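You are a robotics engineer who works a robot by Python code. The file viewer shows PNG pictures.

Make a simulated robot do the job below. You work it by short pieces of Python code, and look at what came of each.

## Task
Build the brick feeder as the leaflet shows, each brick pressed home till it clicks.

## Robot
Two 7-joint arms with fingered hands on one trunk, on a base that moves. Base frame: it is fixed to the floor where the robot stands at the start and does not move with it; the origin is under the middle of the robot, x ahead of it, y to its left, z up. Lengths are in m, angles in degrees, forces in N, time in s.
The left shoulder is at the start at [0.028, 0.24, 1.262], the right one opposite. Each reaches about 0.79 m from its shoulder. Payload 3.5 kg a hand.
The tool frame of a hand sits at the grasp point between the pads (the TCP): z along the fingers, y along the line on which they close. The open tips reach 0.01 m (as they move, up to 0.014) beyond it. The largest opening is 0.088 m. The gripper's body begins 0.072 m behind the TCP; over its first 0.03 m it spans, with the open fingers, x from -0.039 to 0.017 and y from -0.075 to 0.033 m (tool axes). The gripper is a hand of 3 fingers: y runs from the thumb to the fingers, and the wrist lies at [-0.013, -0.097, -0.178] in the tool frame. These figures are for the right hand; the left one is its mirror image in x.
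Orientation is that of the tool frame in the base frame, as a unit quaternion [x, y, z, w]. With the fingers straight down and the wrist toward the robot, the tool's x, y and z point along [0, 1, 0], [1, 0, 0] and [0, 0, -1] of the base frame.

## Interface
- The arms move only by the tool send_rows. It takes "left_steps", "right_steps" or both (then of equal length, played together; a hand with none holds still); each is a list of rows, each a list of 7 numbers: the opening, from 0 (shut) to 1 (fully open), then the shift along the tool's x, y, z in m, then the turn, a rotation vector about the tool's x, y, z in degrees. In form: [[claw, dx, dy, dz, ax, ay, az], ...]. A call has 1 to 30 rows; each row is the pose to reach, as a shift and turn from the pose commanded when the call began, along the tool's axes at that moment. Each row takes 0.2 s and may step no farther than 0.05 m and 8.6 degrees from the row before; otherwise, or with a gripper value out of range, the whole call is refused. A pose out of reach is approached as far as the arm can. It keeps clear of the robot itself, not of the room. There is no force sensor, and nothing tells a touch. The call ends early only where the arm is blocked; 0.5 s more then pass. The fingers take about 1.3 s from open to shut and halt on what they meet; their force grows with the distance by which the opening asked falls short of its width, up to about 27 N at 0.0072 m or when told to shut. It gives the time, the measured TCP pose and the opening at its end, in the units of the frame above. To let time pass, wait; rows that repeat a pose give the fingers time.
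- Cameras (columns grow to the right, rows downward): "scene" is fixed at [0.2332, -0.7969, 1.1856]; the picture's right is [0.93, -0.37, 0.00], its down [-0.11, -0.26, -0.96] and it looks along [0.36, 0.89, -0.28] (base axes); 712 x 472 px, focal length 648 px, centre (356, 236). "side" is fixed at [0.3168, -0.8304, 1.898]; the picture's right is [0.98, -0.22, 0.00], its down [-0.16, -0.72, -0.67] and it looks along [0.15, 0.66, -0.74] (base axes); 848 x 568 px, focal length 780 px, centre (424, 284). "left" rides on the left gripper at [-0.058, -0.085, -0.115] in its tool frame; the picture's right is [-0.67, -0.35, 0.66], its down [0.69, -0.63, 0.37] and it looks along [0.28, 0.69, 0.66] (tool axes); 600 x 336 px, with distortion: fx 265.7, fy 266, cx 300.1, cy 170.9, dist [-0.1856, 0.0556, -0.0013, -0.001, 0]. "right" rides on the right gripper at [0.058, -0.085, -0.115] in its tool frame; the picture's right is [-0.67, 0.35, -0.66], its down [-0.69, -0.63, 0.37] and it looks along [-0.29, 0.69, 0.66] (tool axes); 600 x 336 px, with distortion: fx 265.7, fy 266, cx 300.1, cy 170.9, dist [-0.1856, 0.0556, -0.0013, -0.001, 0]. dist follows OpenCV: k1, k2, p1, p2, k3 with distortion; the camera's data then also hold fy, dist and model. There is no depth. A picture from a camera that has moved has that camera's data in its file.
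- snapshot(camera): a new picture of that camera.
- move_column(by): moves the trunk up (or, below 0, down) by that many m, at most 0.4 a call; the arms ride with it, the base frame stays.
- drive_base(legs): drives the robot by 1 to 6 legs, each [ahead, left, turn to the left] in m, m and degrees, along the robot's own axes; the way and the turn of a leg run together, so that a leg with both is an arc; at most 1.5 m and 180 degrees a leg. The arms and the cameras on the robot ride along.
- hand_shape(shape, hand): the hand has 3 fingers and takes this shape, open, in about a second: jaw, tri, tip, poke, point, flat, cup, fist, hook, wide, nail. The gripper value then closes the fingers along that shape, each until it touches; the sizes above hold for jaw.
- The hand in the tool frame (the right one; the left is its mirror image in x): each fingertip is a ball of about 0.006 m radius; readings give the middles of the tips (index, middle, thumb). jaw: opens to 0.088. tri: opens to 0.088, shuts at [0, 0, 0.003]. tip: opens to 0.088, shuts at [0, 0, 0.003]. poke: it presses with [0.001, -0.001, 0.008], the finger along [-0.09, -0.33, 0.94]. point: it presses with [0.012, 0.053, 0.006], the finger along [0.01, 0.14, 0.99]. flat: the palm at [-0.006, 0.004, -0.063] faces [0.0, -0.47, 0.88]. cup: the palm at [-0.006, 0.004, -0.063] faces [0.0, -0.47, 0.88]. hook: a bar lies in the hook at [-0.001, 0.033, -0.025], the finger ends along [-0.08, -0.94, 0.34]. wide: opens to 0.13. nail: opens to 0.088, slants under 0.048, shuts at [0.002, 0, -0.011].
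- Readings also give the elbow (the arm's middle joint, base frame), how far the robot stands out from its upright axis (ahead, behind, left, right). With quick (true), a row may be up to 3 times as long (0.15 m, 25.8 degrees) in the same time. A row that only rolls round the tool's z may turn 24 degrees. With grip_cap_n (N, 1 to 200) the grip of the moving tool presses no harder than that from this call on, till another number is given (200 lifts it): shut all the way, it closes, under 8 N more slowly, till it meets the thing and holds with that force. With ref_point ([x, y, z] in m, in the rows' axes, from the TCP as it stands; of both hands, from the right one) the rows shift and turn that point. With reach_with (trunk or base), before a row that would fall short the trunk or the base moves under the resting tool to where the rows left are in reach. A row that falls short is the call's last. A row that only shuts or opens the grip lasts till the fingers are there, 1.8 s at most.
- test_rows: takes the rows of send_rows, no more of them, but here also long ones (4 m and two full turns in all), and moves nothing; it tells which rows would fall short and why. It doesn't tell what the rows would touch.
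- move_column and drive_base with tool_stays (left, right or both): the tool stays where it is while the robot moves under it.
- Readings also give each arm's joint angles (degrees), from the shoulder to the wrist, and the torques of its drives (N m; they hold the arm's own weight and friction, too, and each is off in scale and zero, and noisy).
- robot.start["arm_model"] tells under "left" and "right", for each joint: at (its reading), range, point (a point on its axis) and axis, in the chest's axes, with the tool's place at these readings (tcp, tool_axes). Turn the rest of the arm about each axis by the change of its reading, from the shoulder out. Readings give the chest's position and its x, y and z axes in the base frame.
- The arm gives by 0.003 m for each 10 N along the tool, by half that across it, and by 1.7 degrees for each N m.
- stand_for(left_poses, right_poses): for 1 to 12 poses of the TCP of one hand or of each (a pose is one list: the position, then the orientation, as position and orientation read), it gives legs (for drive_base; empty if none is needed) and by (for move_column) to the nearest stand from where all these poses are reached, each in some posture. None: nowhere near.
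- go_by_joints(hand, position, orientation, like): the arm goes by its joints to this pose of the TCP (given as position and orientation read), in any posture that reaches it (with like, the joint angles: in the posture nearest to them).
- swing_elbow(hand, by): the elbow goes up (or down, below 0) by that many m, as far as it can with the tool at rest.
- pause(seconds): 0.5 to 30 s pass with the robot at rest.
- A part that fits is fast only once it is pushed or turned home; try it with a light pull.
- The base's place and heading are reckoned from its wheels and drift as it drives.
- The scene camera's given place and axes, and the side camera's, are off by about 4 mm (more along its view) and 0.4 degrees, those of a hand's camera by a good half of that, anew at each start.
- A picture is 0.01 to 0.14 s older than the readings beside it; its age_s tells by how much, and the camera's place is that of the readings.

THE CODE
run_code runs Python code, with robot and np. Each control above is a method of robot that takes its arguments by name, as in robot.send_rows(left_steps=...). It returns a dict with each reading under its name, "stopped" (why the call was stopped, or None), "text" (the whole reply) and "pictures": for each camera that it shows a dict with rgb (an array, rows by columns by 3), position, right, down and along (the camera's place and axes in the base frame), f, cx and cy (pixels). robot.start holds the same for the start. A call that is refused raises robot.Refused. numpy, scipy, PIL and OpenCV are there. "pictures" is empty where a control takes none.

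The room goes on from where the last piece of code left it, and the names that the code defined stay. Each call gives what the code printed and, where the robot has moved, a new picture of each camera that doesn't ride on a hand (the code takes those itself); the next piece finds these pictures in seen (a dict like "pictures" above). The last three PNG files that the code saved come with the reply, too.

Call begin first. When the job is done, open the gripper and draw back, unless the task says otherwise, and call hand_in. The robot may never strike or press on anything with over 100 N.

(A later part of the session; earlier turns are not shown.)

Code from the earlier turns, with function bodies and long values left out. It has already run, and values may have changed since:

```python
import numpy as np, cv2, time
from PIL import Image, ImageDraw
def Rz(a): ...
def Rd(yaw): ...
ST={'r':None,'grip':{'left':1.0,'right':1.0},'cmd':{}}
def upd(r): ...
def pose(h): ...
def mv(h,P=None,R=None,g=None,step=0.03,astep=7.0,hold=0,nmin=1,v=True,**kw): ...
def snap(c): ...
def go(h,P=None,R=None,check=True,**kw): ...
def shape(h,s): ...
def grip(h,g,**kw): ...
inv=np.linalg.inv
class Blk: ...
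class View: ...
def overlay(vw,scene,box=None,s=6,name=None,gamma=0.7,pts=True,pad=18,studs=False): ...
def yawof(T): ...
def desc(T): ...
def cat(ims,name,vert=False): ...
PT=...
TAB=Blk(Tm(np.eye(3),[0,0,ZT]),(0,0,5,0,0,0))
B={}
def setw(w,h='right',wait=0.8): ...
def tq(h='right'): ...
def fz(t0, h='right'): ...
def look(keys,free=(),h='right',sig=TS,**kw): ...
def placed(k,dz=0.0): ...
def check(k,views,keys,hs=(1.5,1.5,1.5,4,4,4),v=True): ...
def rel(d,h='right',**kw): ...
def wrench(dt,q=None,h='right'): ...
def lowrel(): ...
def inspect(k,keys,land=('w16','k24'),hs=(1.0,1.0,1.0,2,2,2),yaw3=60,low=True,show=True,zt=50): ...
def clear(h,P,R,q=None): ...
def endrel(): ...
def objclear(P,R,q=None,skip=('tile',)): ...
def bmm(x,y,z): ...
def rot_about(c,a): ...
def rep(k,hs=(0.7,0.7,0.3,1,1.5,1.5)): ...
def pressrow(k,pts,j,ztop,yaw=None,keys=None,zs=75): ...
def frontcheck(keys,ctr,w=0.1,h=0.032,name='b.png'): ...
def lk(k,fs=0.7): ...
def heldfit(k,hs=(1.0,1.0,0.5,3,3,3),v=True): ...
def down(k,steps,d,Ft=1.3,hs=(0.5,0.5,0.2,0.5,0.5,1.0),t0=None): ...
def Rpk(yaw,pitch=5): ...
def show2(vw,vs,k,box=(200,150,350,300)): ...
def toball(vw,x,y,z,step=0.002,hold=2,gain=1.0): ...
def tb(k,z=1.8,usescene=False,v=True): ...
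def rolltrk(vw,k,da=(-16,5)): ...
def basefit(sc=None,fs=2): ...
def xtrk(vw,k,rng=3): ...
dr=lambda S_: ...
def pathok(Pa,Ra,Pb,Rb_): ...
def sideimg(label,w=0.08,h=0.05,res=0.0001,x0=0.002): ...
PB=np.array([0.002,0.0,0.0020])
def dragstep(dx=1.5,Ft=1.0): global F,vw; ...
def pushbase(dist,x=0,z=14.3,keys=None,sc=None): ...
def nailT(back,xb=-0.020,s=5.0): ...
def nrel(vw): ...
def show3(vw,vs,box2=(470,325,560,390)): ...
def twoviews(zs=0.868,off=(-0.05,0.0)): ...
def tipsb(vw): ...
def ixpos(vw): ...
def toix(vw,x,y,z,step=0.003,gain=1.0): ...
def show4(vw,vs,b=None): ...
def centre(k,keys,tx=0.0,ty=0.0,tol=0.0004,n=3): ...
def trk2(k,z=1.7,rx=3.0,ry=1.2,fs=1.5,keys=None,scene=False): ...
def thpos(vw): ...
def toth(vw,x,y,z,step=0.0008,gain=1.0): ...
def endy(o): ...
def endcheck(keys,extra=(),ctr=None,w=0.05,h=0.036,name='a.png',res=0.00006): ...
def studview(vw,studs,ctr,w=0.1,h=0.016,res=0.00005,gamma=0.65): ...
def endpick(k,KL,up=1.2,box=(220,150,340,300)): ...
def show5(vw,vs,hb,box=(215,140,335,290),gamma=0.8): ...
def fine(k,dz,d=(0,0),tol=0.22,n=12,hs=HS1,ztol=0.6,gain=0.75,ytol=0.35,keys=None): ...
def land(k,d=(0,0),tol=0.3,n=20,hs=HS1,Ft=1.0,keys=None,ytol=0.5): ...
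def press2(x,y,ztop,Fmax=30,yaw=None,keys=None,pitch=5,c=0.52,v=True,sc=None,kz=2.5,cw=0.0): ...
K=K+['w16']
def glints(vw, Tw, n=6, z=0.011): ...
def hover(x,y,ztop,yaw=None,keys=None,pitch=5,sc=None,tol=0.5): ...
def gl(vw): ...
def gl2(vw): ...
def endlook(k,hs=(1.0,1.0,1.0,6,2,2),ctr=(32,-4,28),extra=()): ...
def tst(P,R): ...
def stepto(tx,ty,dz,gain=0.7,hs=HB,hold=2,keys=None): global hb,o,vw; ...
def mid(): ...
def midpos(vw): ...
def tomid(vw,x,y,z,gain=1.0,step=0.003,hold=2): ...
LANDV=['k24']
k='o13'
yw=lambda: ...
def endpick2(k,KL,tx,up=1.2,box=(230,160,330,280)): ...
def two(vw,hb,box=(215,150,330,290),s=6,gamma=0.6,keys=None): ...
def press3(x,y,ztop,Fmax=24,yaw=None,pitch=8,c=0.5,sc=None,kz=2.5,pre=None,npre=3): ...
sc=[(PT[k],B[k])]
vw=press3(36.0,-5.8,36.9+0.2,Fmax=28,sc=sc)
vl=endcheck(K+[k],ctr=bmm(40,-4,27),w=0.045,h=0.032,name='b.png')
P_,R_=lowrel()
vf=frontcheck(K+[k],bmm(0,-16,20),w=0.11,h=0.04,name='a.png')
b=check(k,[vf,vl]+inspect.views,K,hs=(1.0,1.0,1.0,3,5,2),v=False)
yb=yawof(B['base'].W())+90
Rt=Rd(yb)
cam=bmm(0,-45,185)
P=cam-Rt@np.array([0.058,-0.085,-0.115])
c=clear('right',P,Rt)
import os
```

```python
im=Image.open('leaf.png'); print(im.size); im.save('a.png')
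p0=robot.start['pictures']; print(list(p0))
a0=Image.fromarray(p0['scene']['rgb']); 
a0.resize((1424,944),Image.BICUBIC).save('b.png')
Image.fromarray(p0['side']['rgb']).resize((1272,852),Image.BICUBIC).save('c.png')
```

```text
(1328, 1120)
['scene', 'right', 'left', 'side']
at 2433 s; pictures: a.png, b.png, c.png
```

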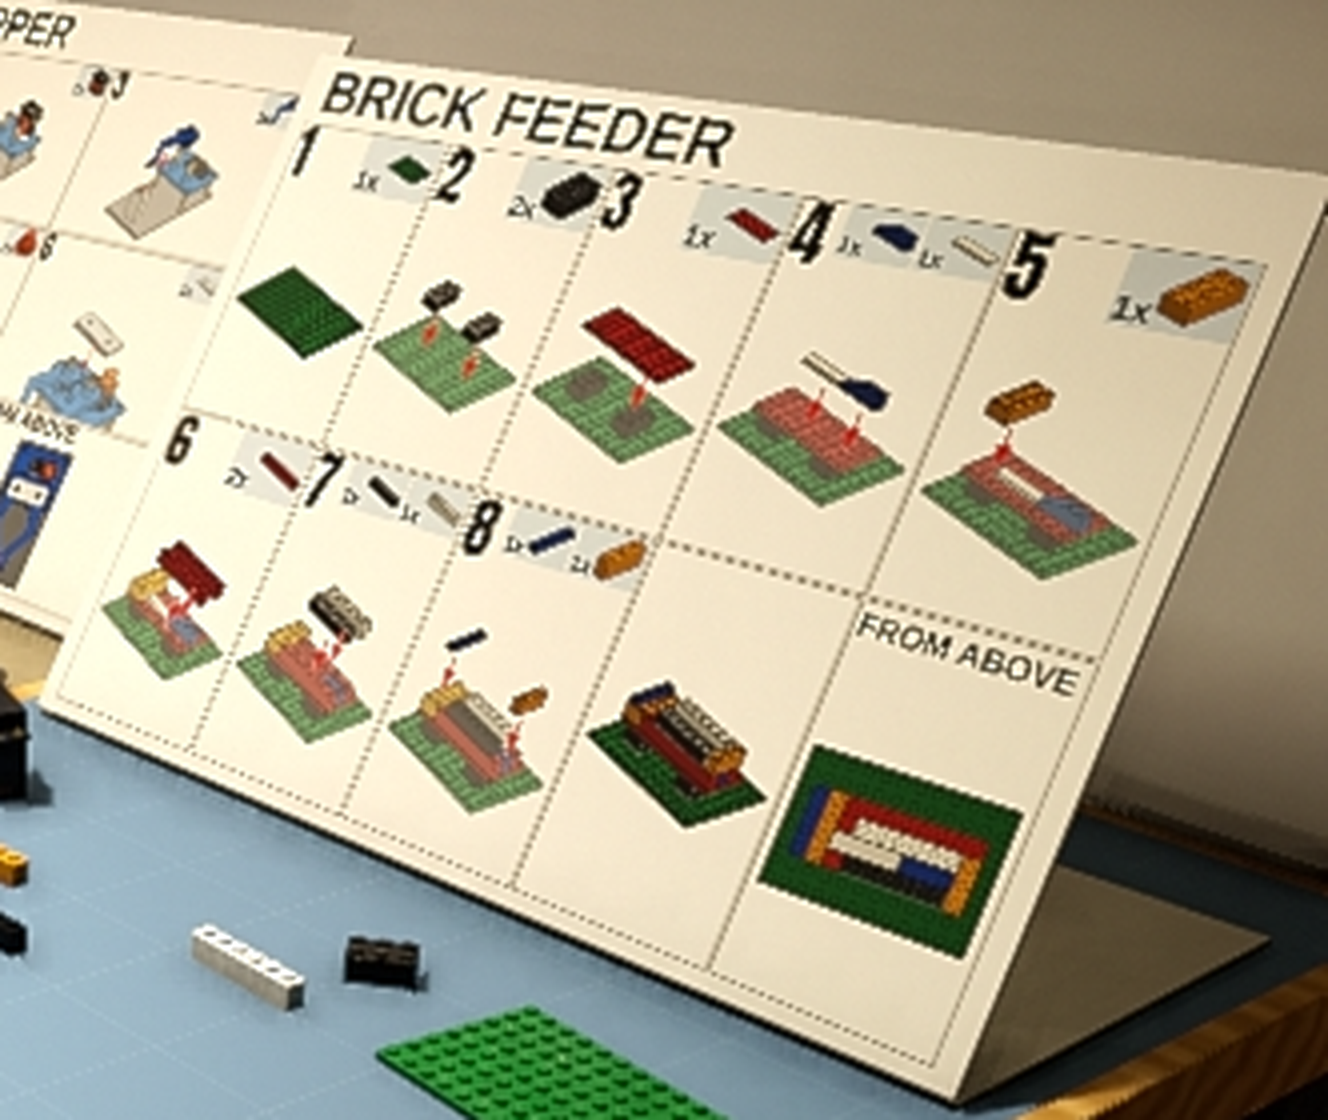

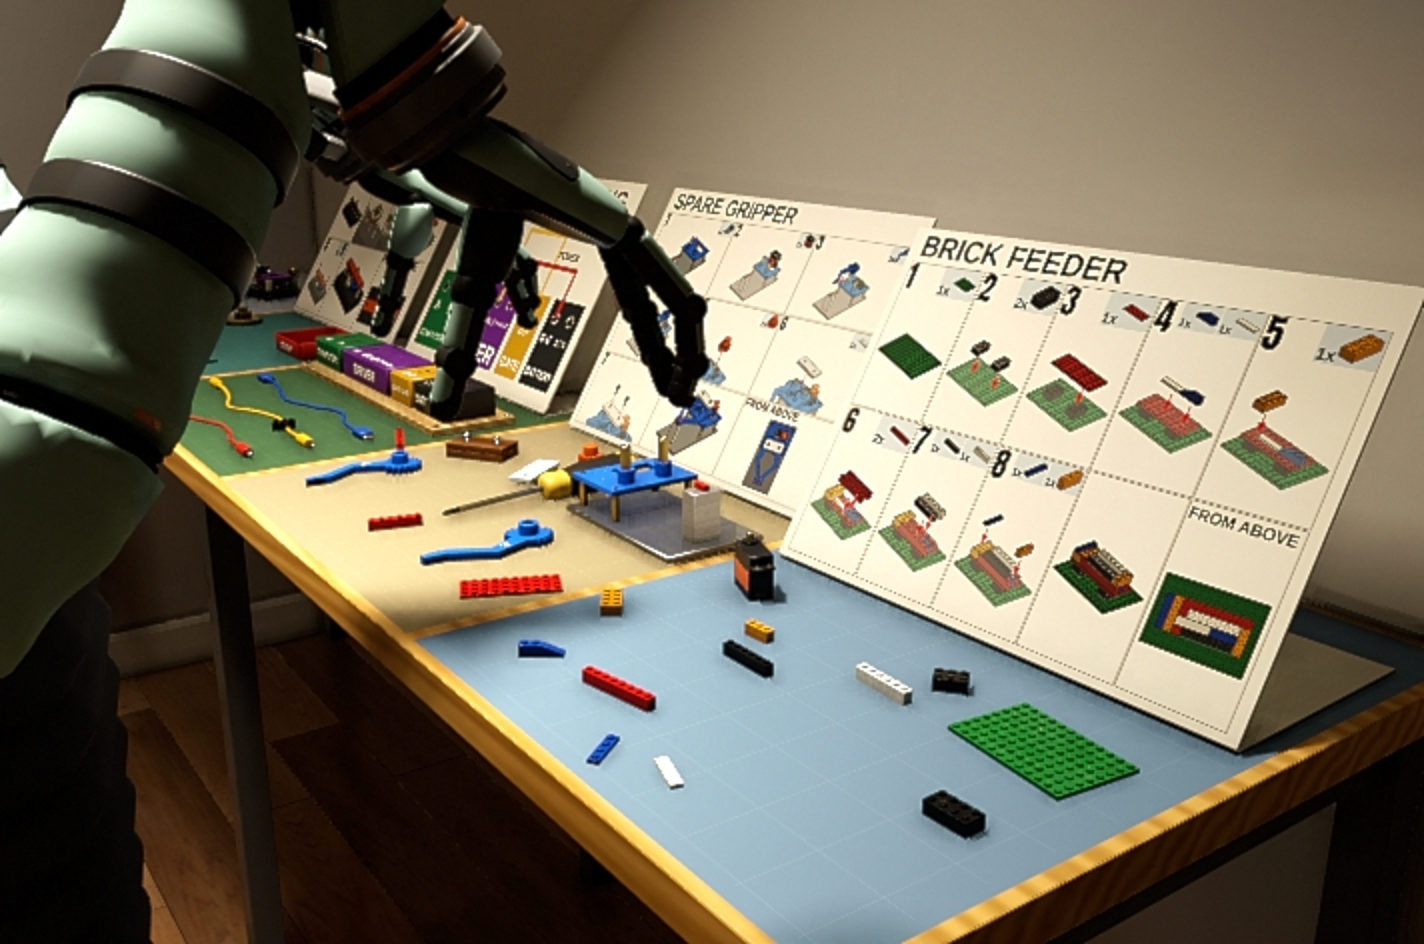

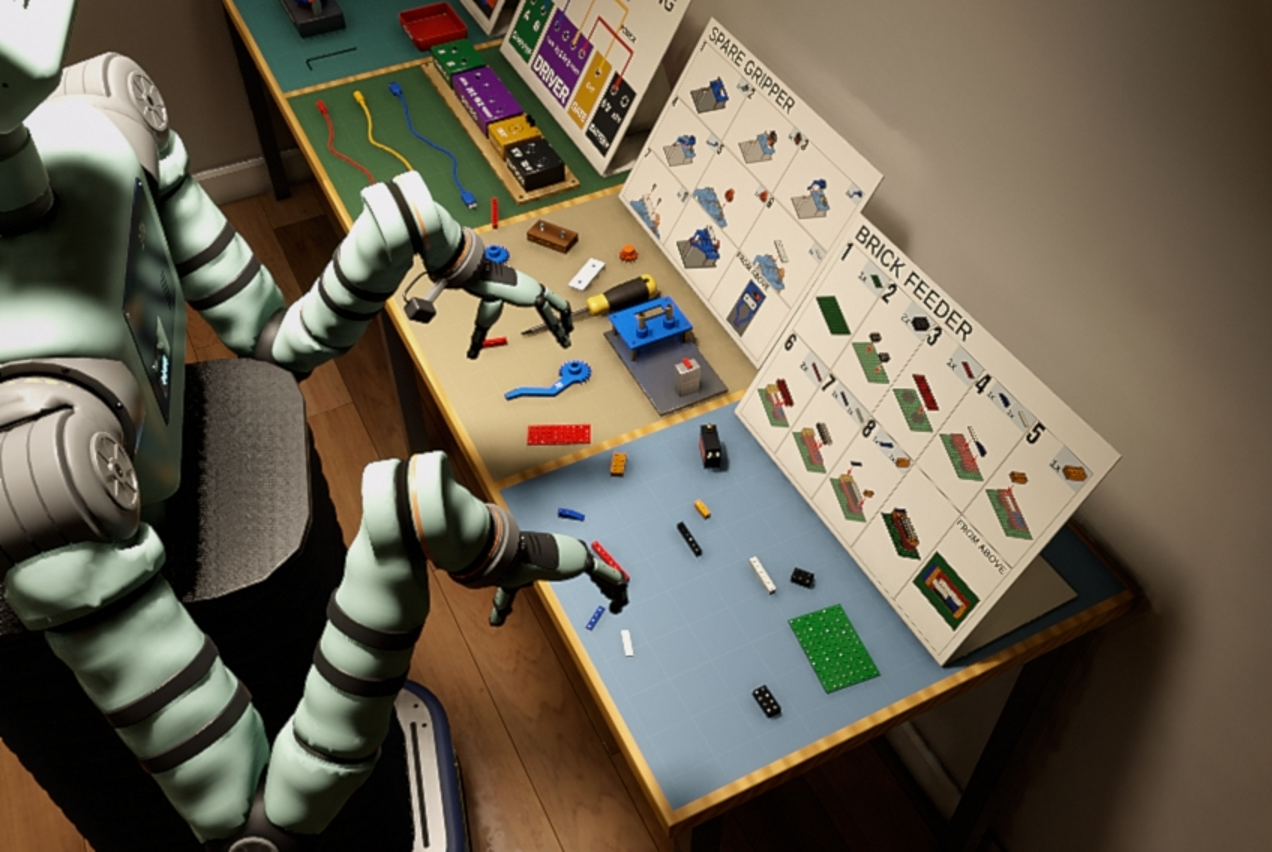

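```python
yb=yawof(B['base'].W())+180
go('right',bmm(8,-5,90),Rd(yb-45),hold=0,v=False)
go('right',bmm(8,-8,85),Rd(yb),hold=1,v=False); shape('right','poke'); print(ST['r']['right_joint angles'],ST['r']['right_elbow'])
vw=press3(5.7,-12.0,36.9+0.1,Fmax=33,yaw=yb,pitch=8)
yb=yawof(B['base'].W())+180
vw=press3(5.7,4.0,36.9+0.1,Fmax=33,yaw=yb,pitch=8)
```

```text
[38.7, 28.1, -19.5, 69.7, 100.6, -97.3, -36.7] [0.4257, -0.4418, 1.0564]
hover [  5.89 -11.68  45.69]
press [3.9, (9.0, -0.2, -0.3, 0.0), (11.7, 0.0, 0.1, 0.1), (18.5, 0.0, -0.1, -0.4), (24.2, -0.4, -0.0, -0.5), (29.8, 0.0, -0.0, -0.3), (35.0, 1.0, 0.1, -0.1)] [-3.9  5.  32.3] [0.0019, 0.0009, 0.0014]
  base xyz mm [ 655.2  -188.2   799.32] rpy [  0.     0.   -81.63] [-0.1  5.8]
hover [ 5.51  3.78 45.64]
press [1.7, (6.7, -0.8, -0.6, -0.2), (9.5, -0.8, 0.7, 0.3), (15.5, -1.0, 0.6, 0.2), (20.5, -1.1, 0.7, 0.1), (23.8, -1.3, 0.6, 0.0), (30.2, -0.7, 0.5, -0.1), (32.7, -1.4, -0.7, -1.2)] [-5.6  2.5 32.6] [0.0022, 0.0002, 0.0022]
  base xyz mm [ 655.41 -188.35  799.32] rpy [  0.     0.   -81.86] [0.4 0.5]
at 2476 s; pictures: scene, side
```

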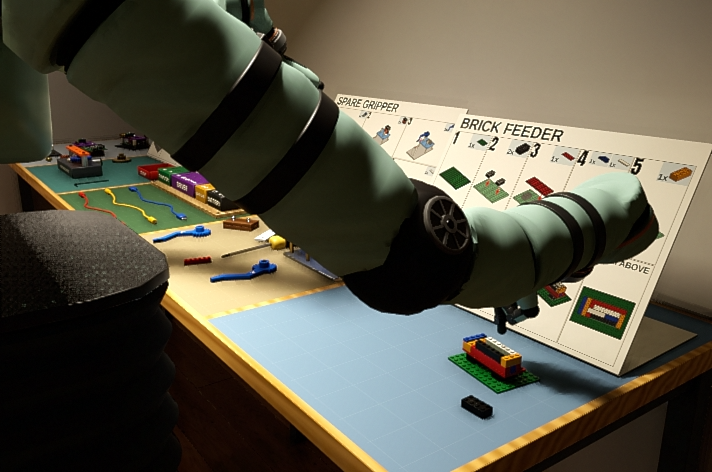

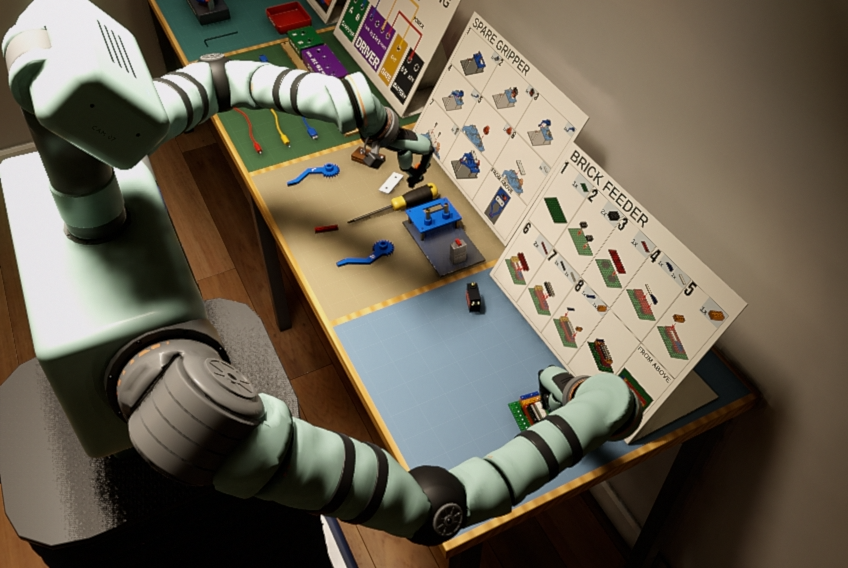

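```python
rel([0,0,25],step=0.01,hold=1); shape('right','tip'); setw(0.044)
yb=yawof(B['base'].W())+90
go('right',bmm(-31,0,70),Rd(yb),hold=1,v=False); print(ST['r']['right_joint angles'],ST['r']['right_elbow'])
go('right',bmm(-31,0,50),Rd(yb),step=0.008,hold=2,v=False)
vw=look(K+LANDV,free=['base'],fs=1,v=False); print(np.round(midpos(vw),1)); tomid(vw,-31,0,36)
vw=look(K+LANDV,v=False); print(np.round(midpos(vw),1)); tomid(vw,-31,0,23)
vw=look(K+LANDV,v=False); print(np.round(midpos(vw),1))
tomid(vw,-31,0.5,21,gain=0.8); vw=look(K+LANDV,v=False); print(np.round(midpos(vw),1))
grip('right',0.0,grip_cap_n=3); r=upd(robot.pause(seconds=1.5)); print(r['right_grip_width'],r['right_fingertips'][::2])
vw=look(K+LANDV,free=['base'],fs=1,v=False); print(np.round(midpos(vw),1),desc(B['base'].W()))
d=np.array([0.675,-0.214,0])-np.r_[B['base'].W()[:2,3],0]; P=ST['cmd']['right'][0]+d; print(d,clear('right',P,ST['cmd']['right'][1]))
k='bp'; two(vw,B['bp'],box=(220,160,340,300),s=5,keys=['base','o24'])
```

```text
grip right 0.0444 [[-0.0004, 0.0265, 0.0031], [-0.0065, -0.0024, -0.04], [-0.0002, -0.0305, 0.0031]] None
0.0448 [[0.0004, 0.0277, 0.0032], [-0.0065, -0.0024, -0.04], [0.0002, -0.0287, 0.0033]]
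[27.0, 10.3, -21.3, 90.0, 25.0, -92.5, 64.2] [0.3502, -0.3787, 0.9896]
[-28.9  -1.2  47.8]
[-31.9   0.2  34.2]
[-30.9  -1.1  23.4]
[-31.4   0.7  22.2]
grip right 0.0278 [[0.0, 0.0176, 0.0027], [-0.0068, -0.0028, -0.0413], [0.0001, -0.0219, 0.0018]] None
0.0274 [[-0.0007, 0.0179, 0.0019], [0.0001, -0.0219, 0.0018]]
[-32.    1.4  21.5] xyz mm [ 656.55 -188.22  799.32] rpy [  0.     0.   -81.55]
[ 0.0185 -0.0258  0.    ] [ 0.0104  0.0575 -0.016 ]
at 2491 s; pictures: scene, side, a.png
```

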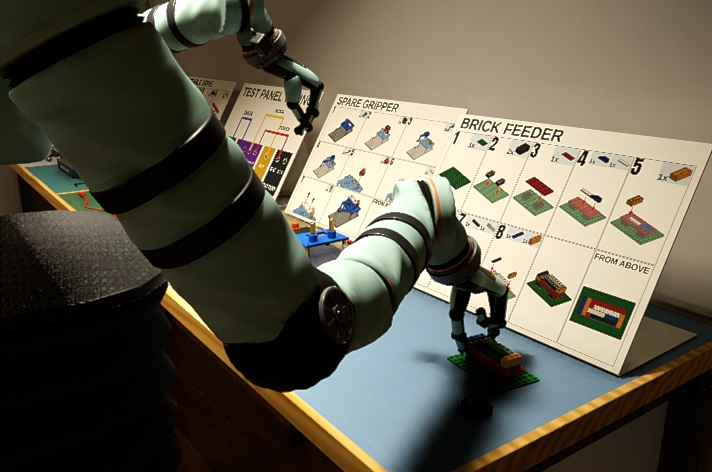

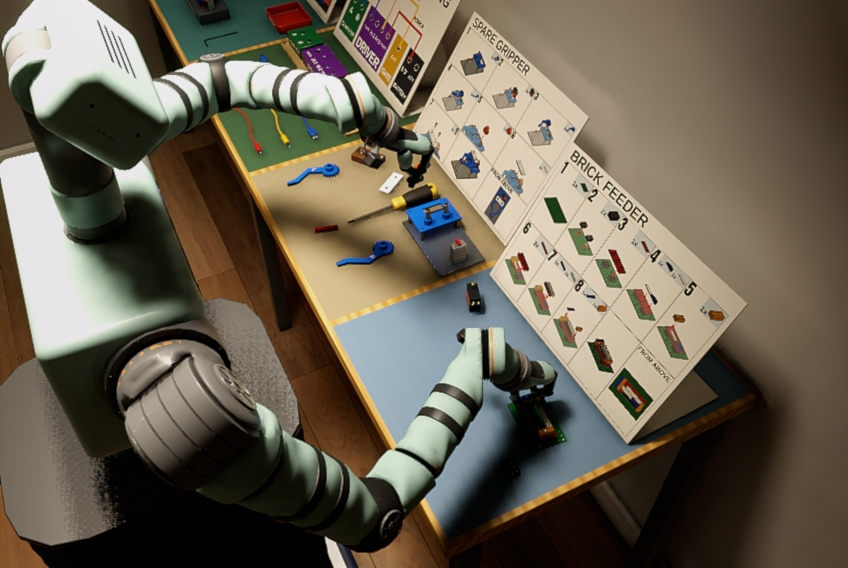

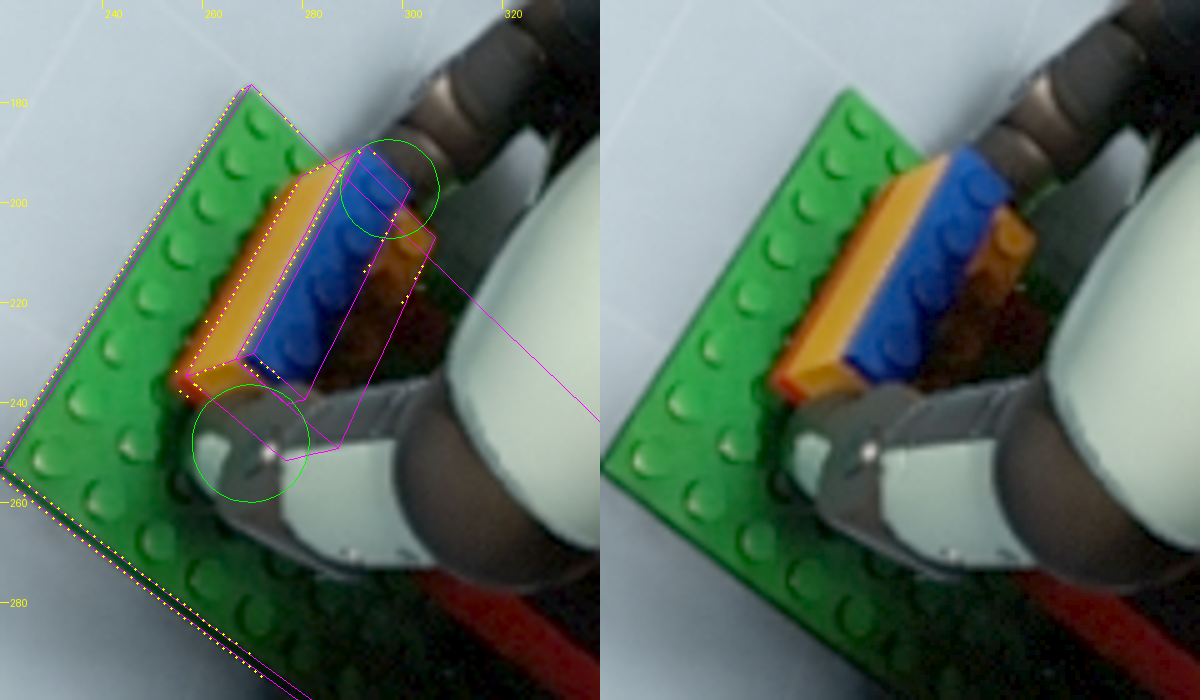

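```python
Wb=B['base'].W().copy(); t0=tq()
rel([0,0,0.6],hold=1)
for n in range(4):
    rel(d*250,step=0.002,hold=0 if n<3 else 2); print(round(fz(t0),1),ST['r']['right_grip_width'])
Wb[:3,3]+=d; B['base'].T0=inv(TAB.W())@Wb; B['base'].x[:]=0
vw=look(K+LANDV,free=['base'],fs=2,v=False); print(np.round(midpos(vw),1),desc(B['base'].W()))
rel([0,0,-0.6],hold=1); setw(0.046); rel([0,0,8],step=0.003,hold=0); rel([0,0,40],step=0.008,hold=1)
go('right',bmm(-10,-30,110),Rd(40),hold=2,v=False)
vw=look(K+LANDV,free=['base'],fs=2,v=False); print(desc(B['base'].W()))
P_,R_=lowrel(); print(objclear(P_,R_), clear('right',P_,R_), tst(P_+[0,0,0.06],R_))
P_,R_=endrel(); print(objclear(P_,R_), clear('right',P_,R_))
```

```text
-0.4 0.0274
-0.3 0.0274
-0.6 0.0274
-0.3 0.0274
[-31.8   1.5  21.3] xyz mm [ 676.05 -214.11  799.32] rpy [  0.     0.   -81.89]
grip right 0.0462 [[0.0003, 0.0288, 0.0041], [-0.0065, -0.0032, -0.0411], [-0.0015, -0.0295, 0.0022]] None
0.0467 [[0.0003, 0.0288, 0.0041], [-0.0065, -0.0032, -0.0411], [-0.0015, -0.0295, 0.0022]]
xyz mm [ 675.45 -214.09  799.32] rpy [  0.     0.   -81.17]
(0.031, 'o13') [0.0182 0.0976 0.0234] every row is in reach
(0.036, 'base') [0.0165 0.0361 0.0244]
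at 2503 s; pictures: scene, side
```

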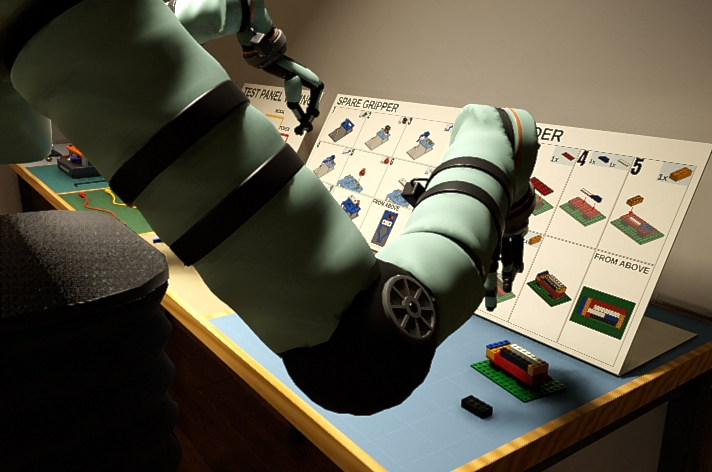

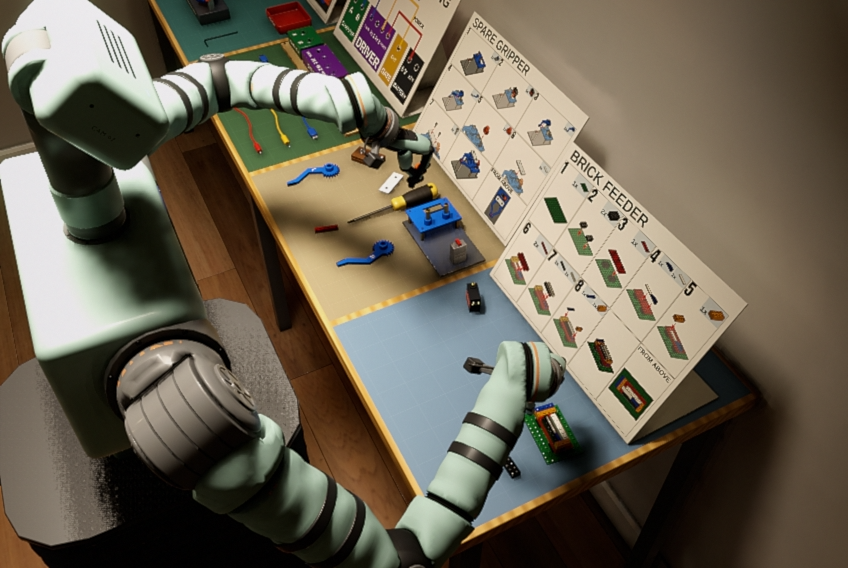

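```python
go('right',bmm(20,-10,110),Rd(70),hold=1,v=False)
P_,R_=lowrel(); print(tst(P_+[0,0,0.06],R_))
vf=frontcheck(K,bmm(0,-16,20),w=0.11,h=0.04,name='a.png')
go('right',bmm(20,-30,130),Rd(45),hold=1,v=False); print(ST['r']['right_joint angles'])
Pr=np.array([0.50,-0.33,1.03]); print(tst(Pr,Rd(20)))
go('right',Pr,Rd(20),hold=1,v=False)
shape('right','jaw'); grip('right',1.0)
print(ST['r']['left_position'],ST['r']['right_position'],ST['r']['right_joint angles'])
```

```text
every row is in reach
[24.2, 26.3, -9.2, 100.8, 65.3, -94.2, 21.2]
right hand would fall short: row 6 (row 6: joint 4 at its end (1 is at the shoulder); short by 0.016 m and 2.0 degrees; another posture of the arm reaches the last pose; with reach_with the robot look
Traceback (most recent call last):
  File "code307", line 6, in <module>
    go('right',Pr,Rd(20),hold=1,v=False)
    ~~^^^^^^^^^^^^^^^^^^^^^^^^^^^^^^^^^^
  File "code8", line 11, in go
    raise RuntimeError('unreachable: '+t)
RuntimeError: unreachable: right hand would fall short: row 6 (row 6: joint 4 at its end (1 is at the shoulder); short by 0.016 m and 2.0 degrees; another posture of the arm reaches the last pose; with reach_with the robot looks for a place from which the rows are in reach)
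right fingertips at the last pose, as now bent (base frame): [[0.528, -0.32, 1.026], [0.5, -0.337, 1.07], [0.473, -0.341, 1.028]]
at 2513 s; pictures: scene, side, a.png
```

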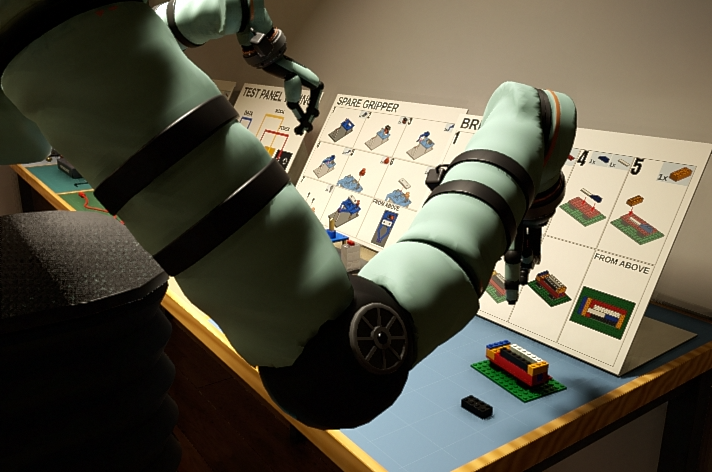

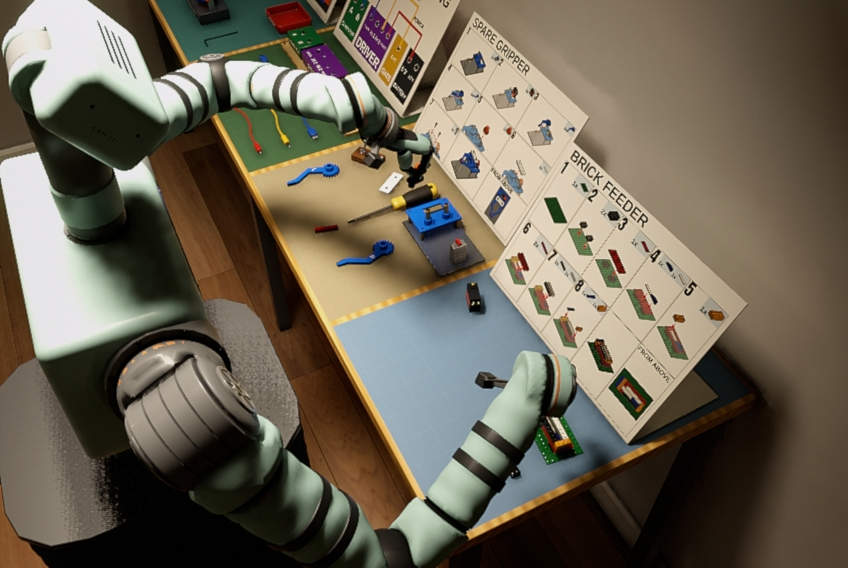

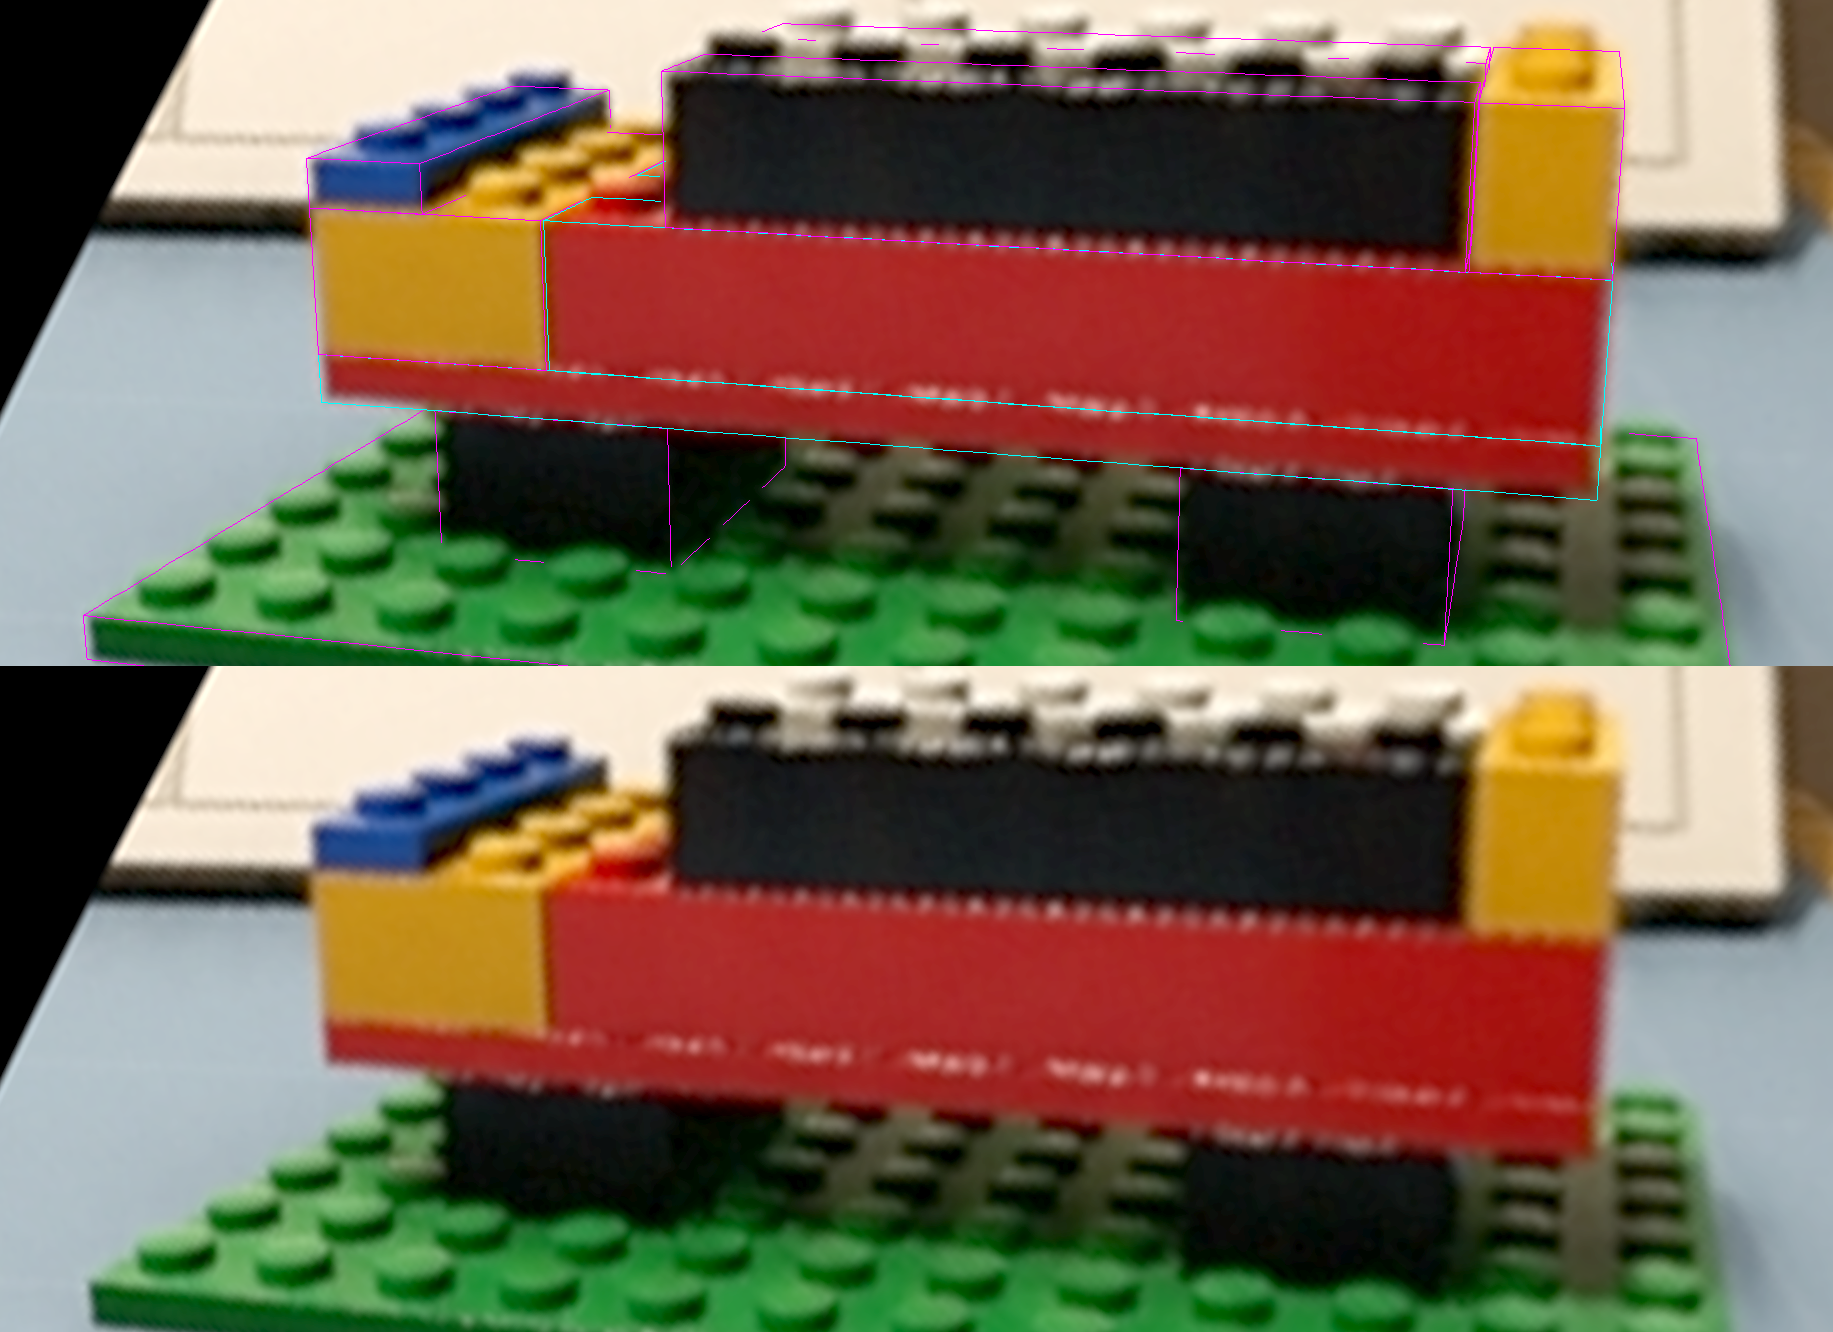

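```python
for Pr in ([0.55,-0.32,1.02],[0.57,-0.32,1.02],[0.58,-0.30,1.0]):
    t=tst(Pr,Rd(30)); print(Pr,t)
    if t.startswith('every'): break
go('right',Pr,Rd(30),hold=1,v=False)
shape('right','jaw'); grip('right',1.0)
print(clear('left',*pose('left')))
grip('left',1.0); r=upd(robot.pause(seconds=2.0)); print(r['text'])
a=Image.fromarray(robot.start['pictures']['side']['rgb']).crop((200,0,780,568)); bb=Image.fromarray(snap('side')['rgb']).crop((200,0,780,568))
cat([a.resize((870,852),Image.BICUBIC),bb.resize((870,852),Image.BICUBIC)],'a.png')
```

```text
[0.55, -0.32, 1.02] every row is in reach
grip right 0.0827 [[0.0053, 0.0484, 0.0016], [-0.0087, 0.0501, 0.002], [-0.0001, -0.0499, 0.0012]] None
[0.2382 0.2175 0.389 ]
grip left 0.0822 [[-0.0054, 0.0503, 0.0023], [0.009, 0.0498, 0.0027], [-0.0002, -0.0495, 0.0006]] None
clock: 2523.0
left_position: [0.5175, 0.1505, 1.0523]
left_orientation: [0.608, 0.794, 0.001, -0.004]
left_grip_width: 0.0822
left_shape: jaw
left_fingertips: [[-0.0054, 0.0503, 0.0023], [0.009, 0.0498, 0.0027], [-0.0002, -0.0495, 0.0006]]
left_joint angles: [50.3, 56.7, -41.1, 119.7, 77.7, -105.6, 94.1]
left_joint torques: [7.83, 6.18, 6.54, 1.77, -0.24, 0.06, 0.06]
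left_elbow: [0.217, 0.3263, 1.1671]
right_position: [0.5494, -0.3203, 1.0199]
right_orientation: [0.497, 0.867, 0.0, -0.002]
right_grip_width: 0.0827
right_shape: jaw
right_fingertips: [[0.0053, 0.0484, 0.0016], [-0.0087, 0.0501, 0.002], [-0.0001, -0.0499, 0.0012]]
right_joint angles: [11.8, 39.7, 0.6, 135.0, 81.3, -117.7, 58.4]
right_joint torques: [6.17, 6.29, 3.04, 2.4, -0.02, 0.23, -0.02]
right_elbow: [0.3181, -0.5539, 1.0312]
trunk travel left (down, up): [-0.326, 0.128]
robot x, y, heading: [0.1078, -0.1667, 15.2]
stands out: [0.545, 0.261, 0.52, 0.505]
chest position: [0.0926, -0.1708, 1.2507]
chest axes: [[0.9629, 0.2657, -0.0472], [-0.266, 0.964, 0.0001], [0.0455, 0.0124, 0.9989]]
at 2523 s; pictures: scene, side, a.png
```

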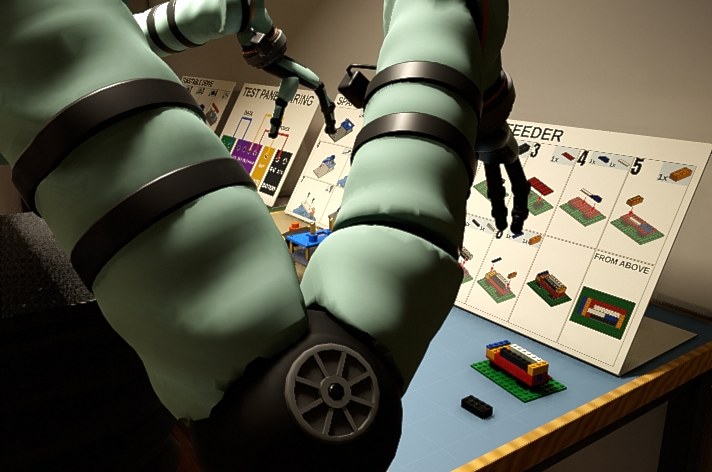

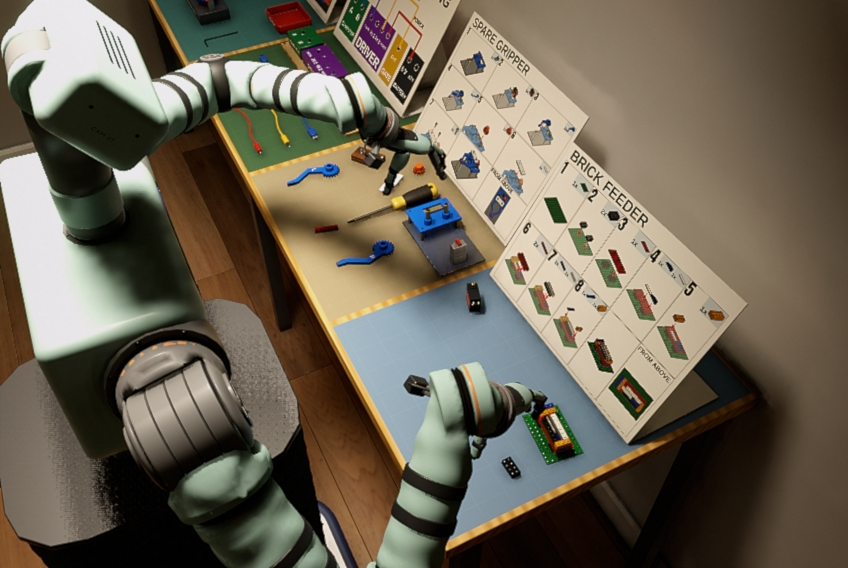

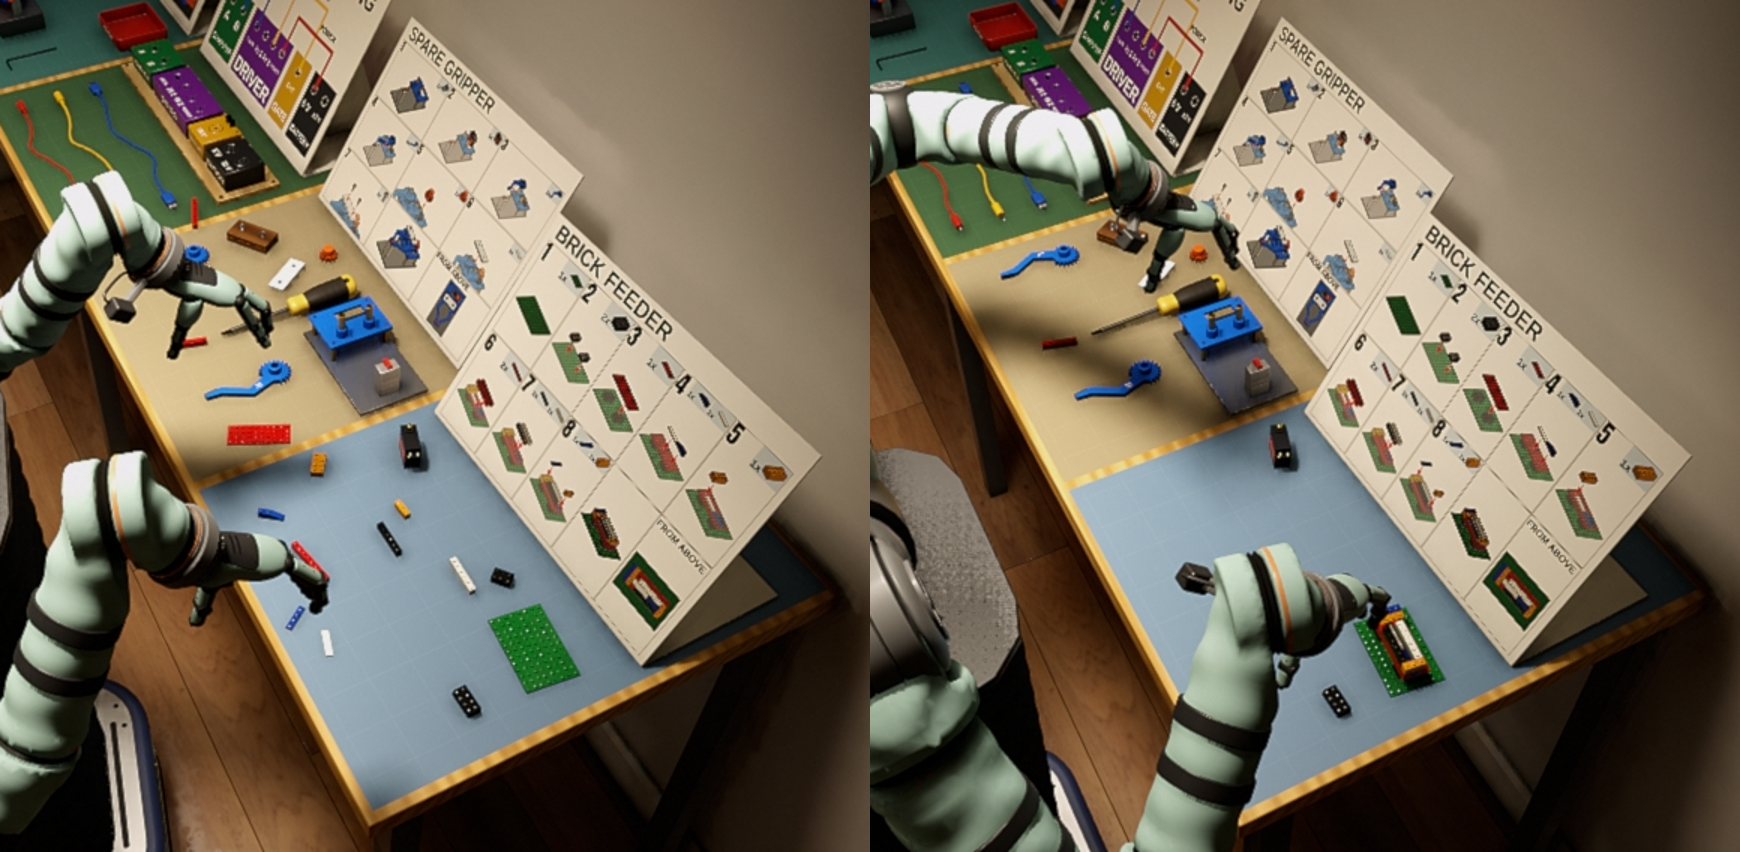

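Request:
hand_in()

```text
Handed in.
```

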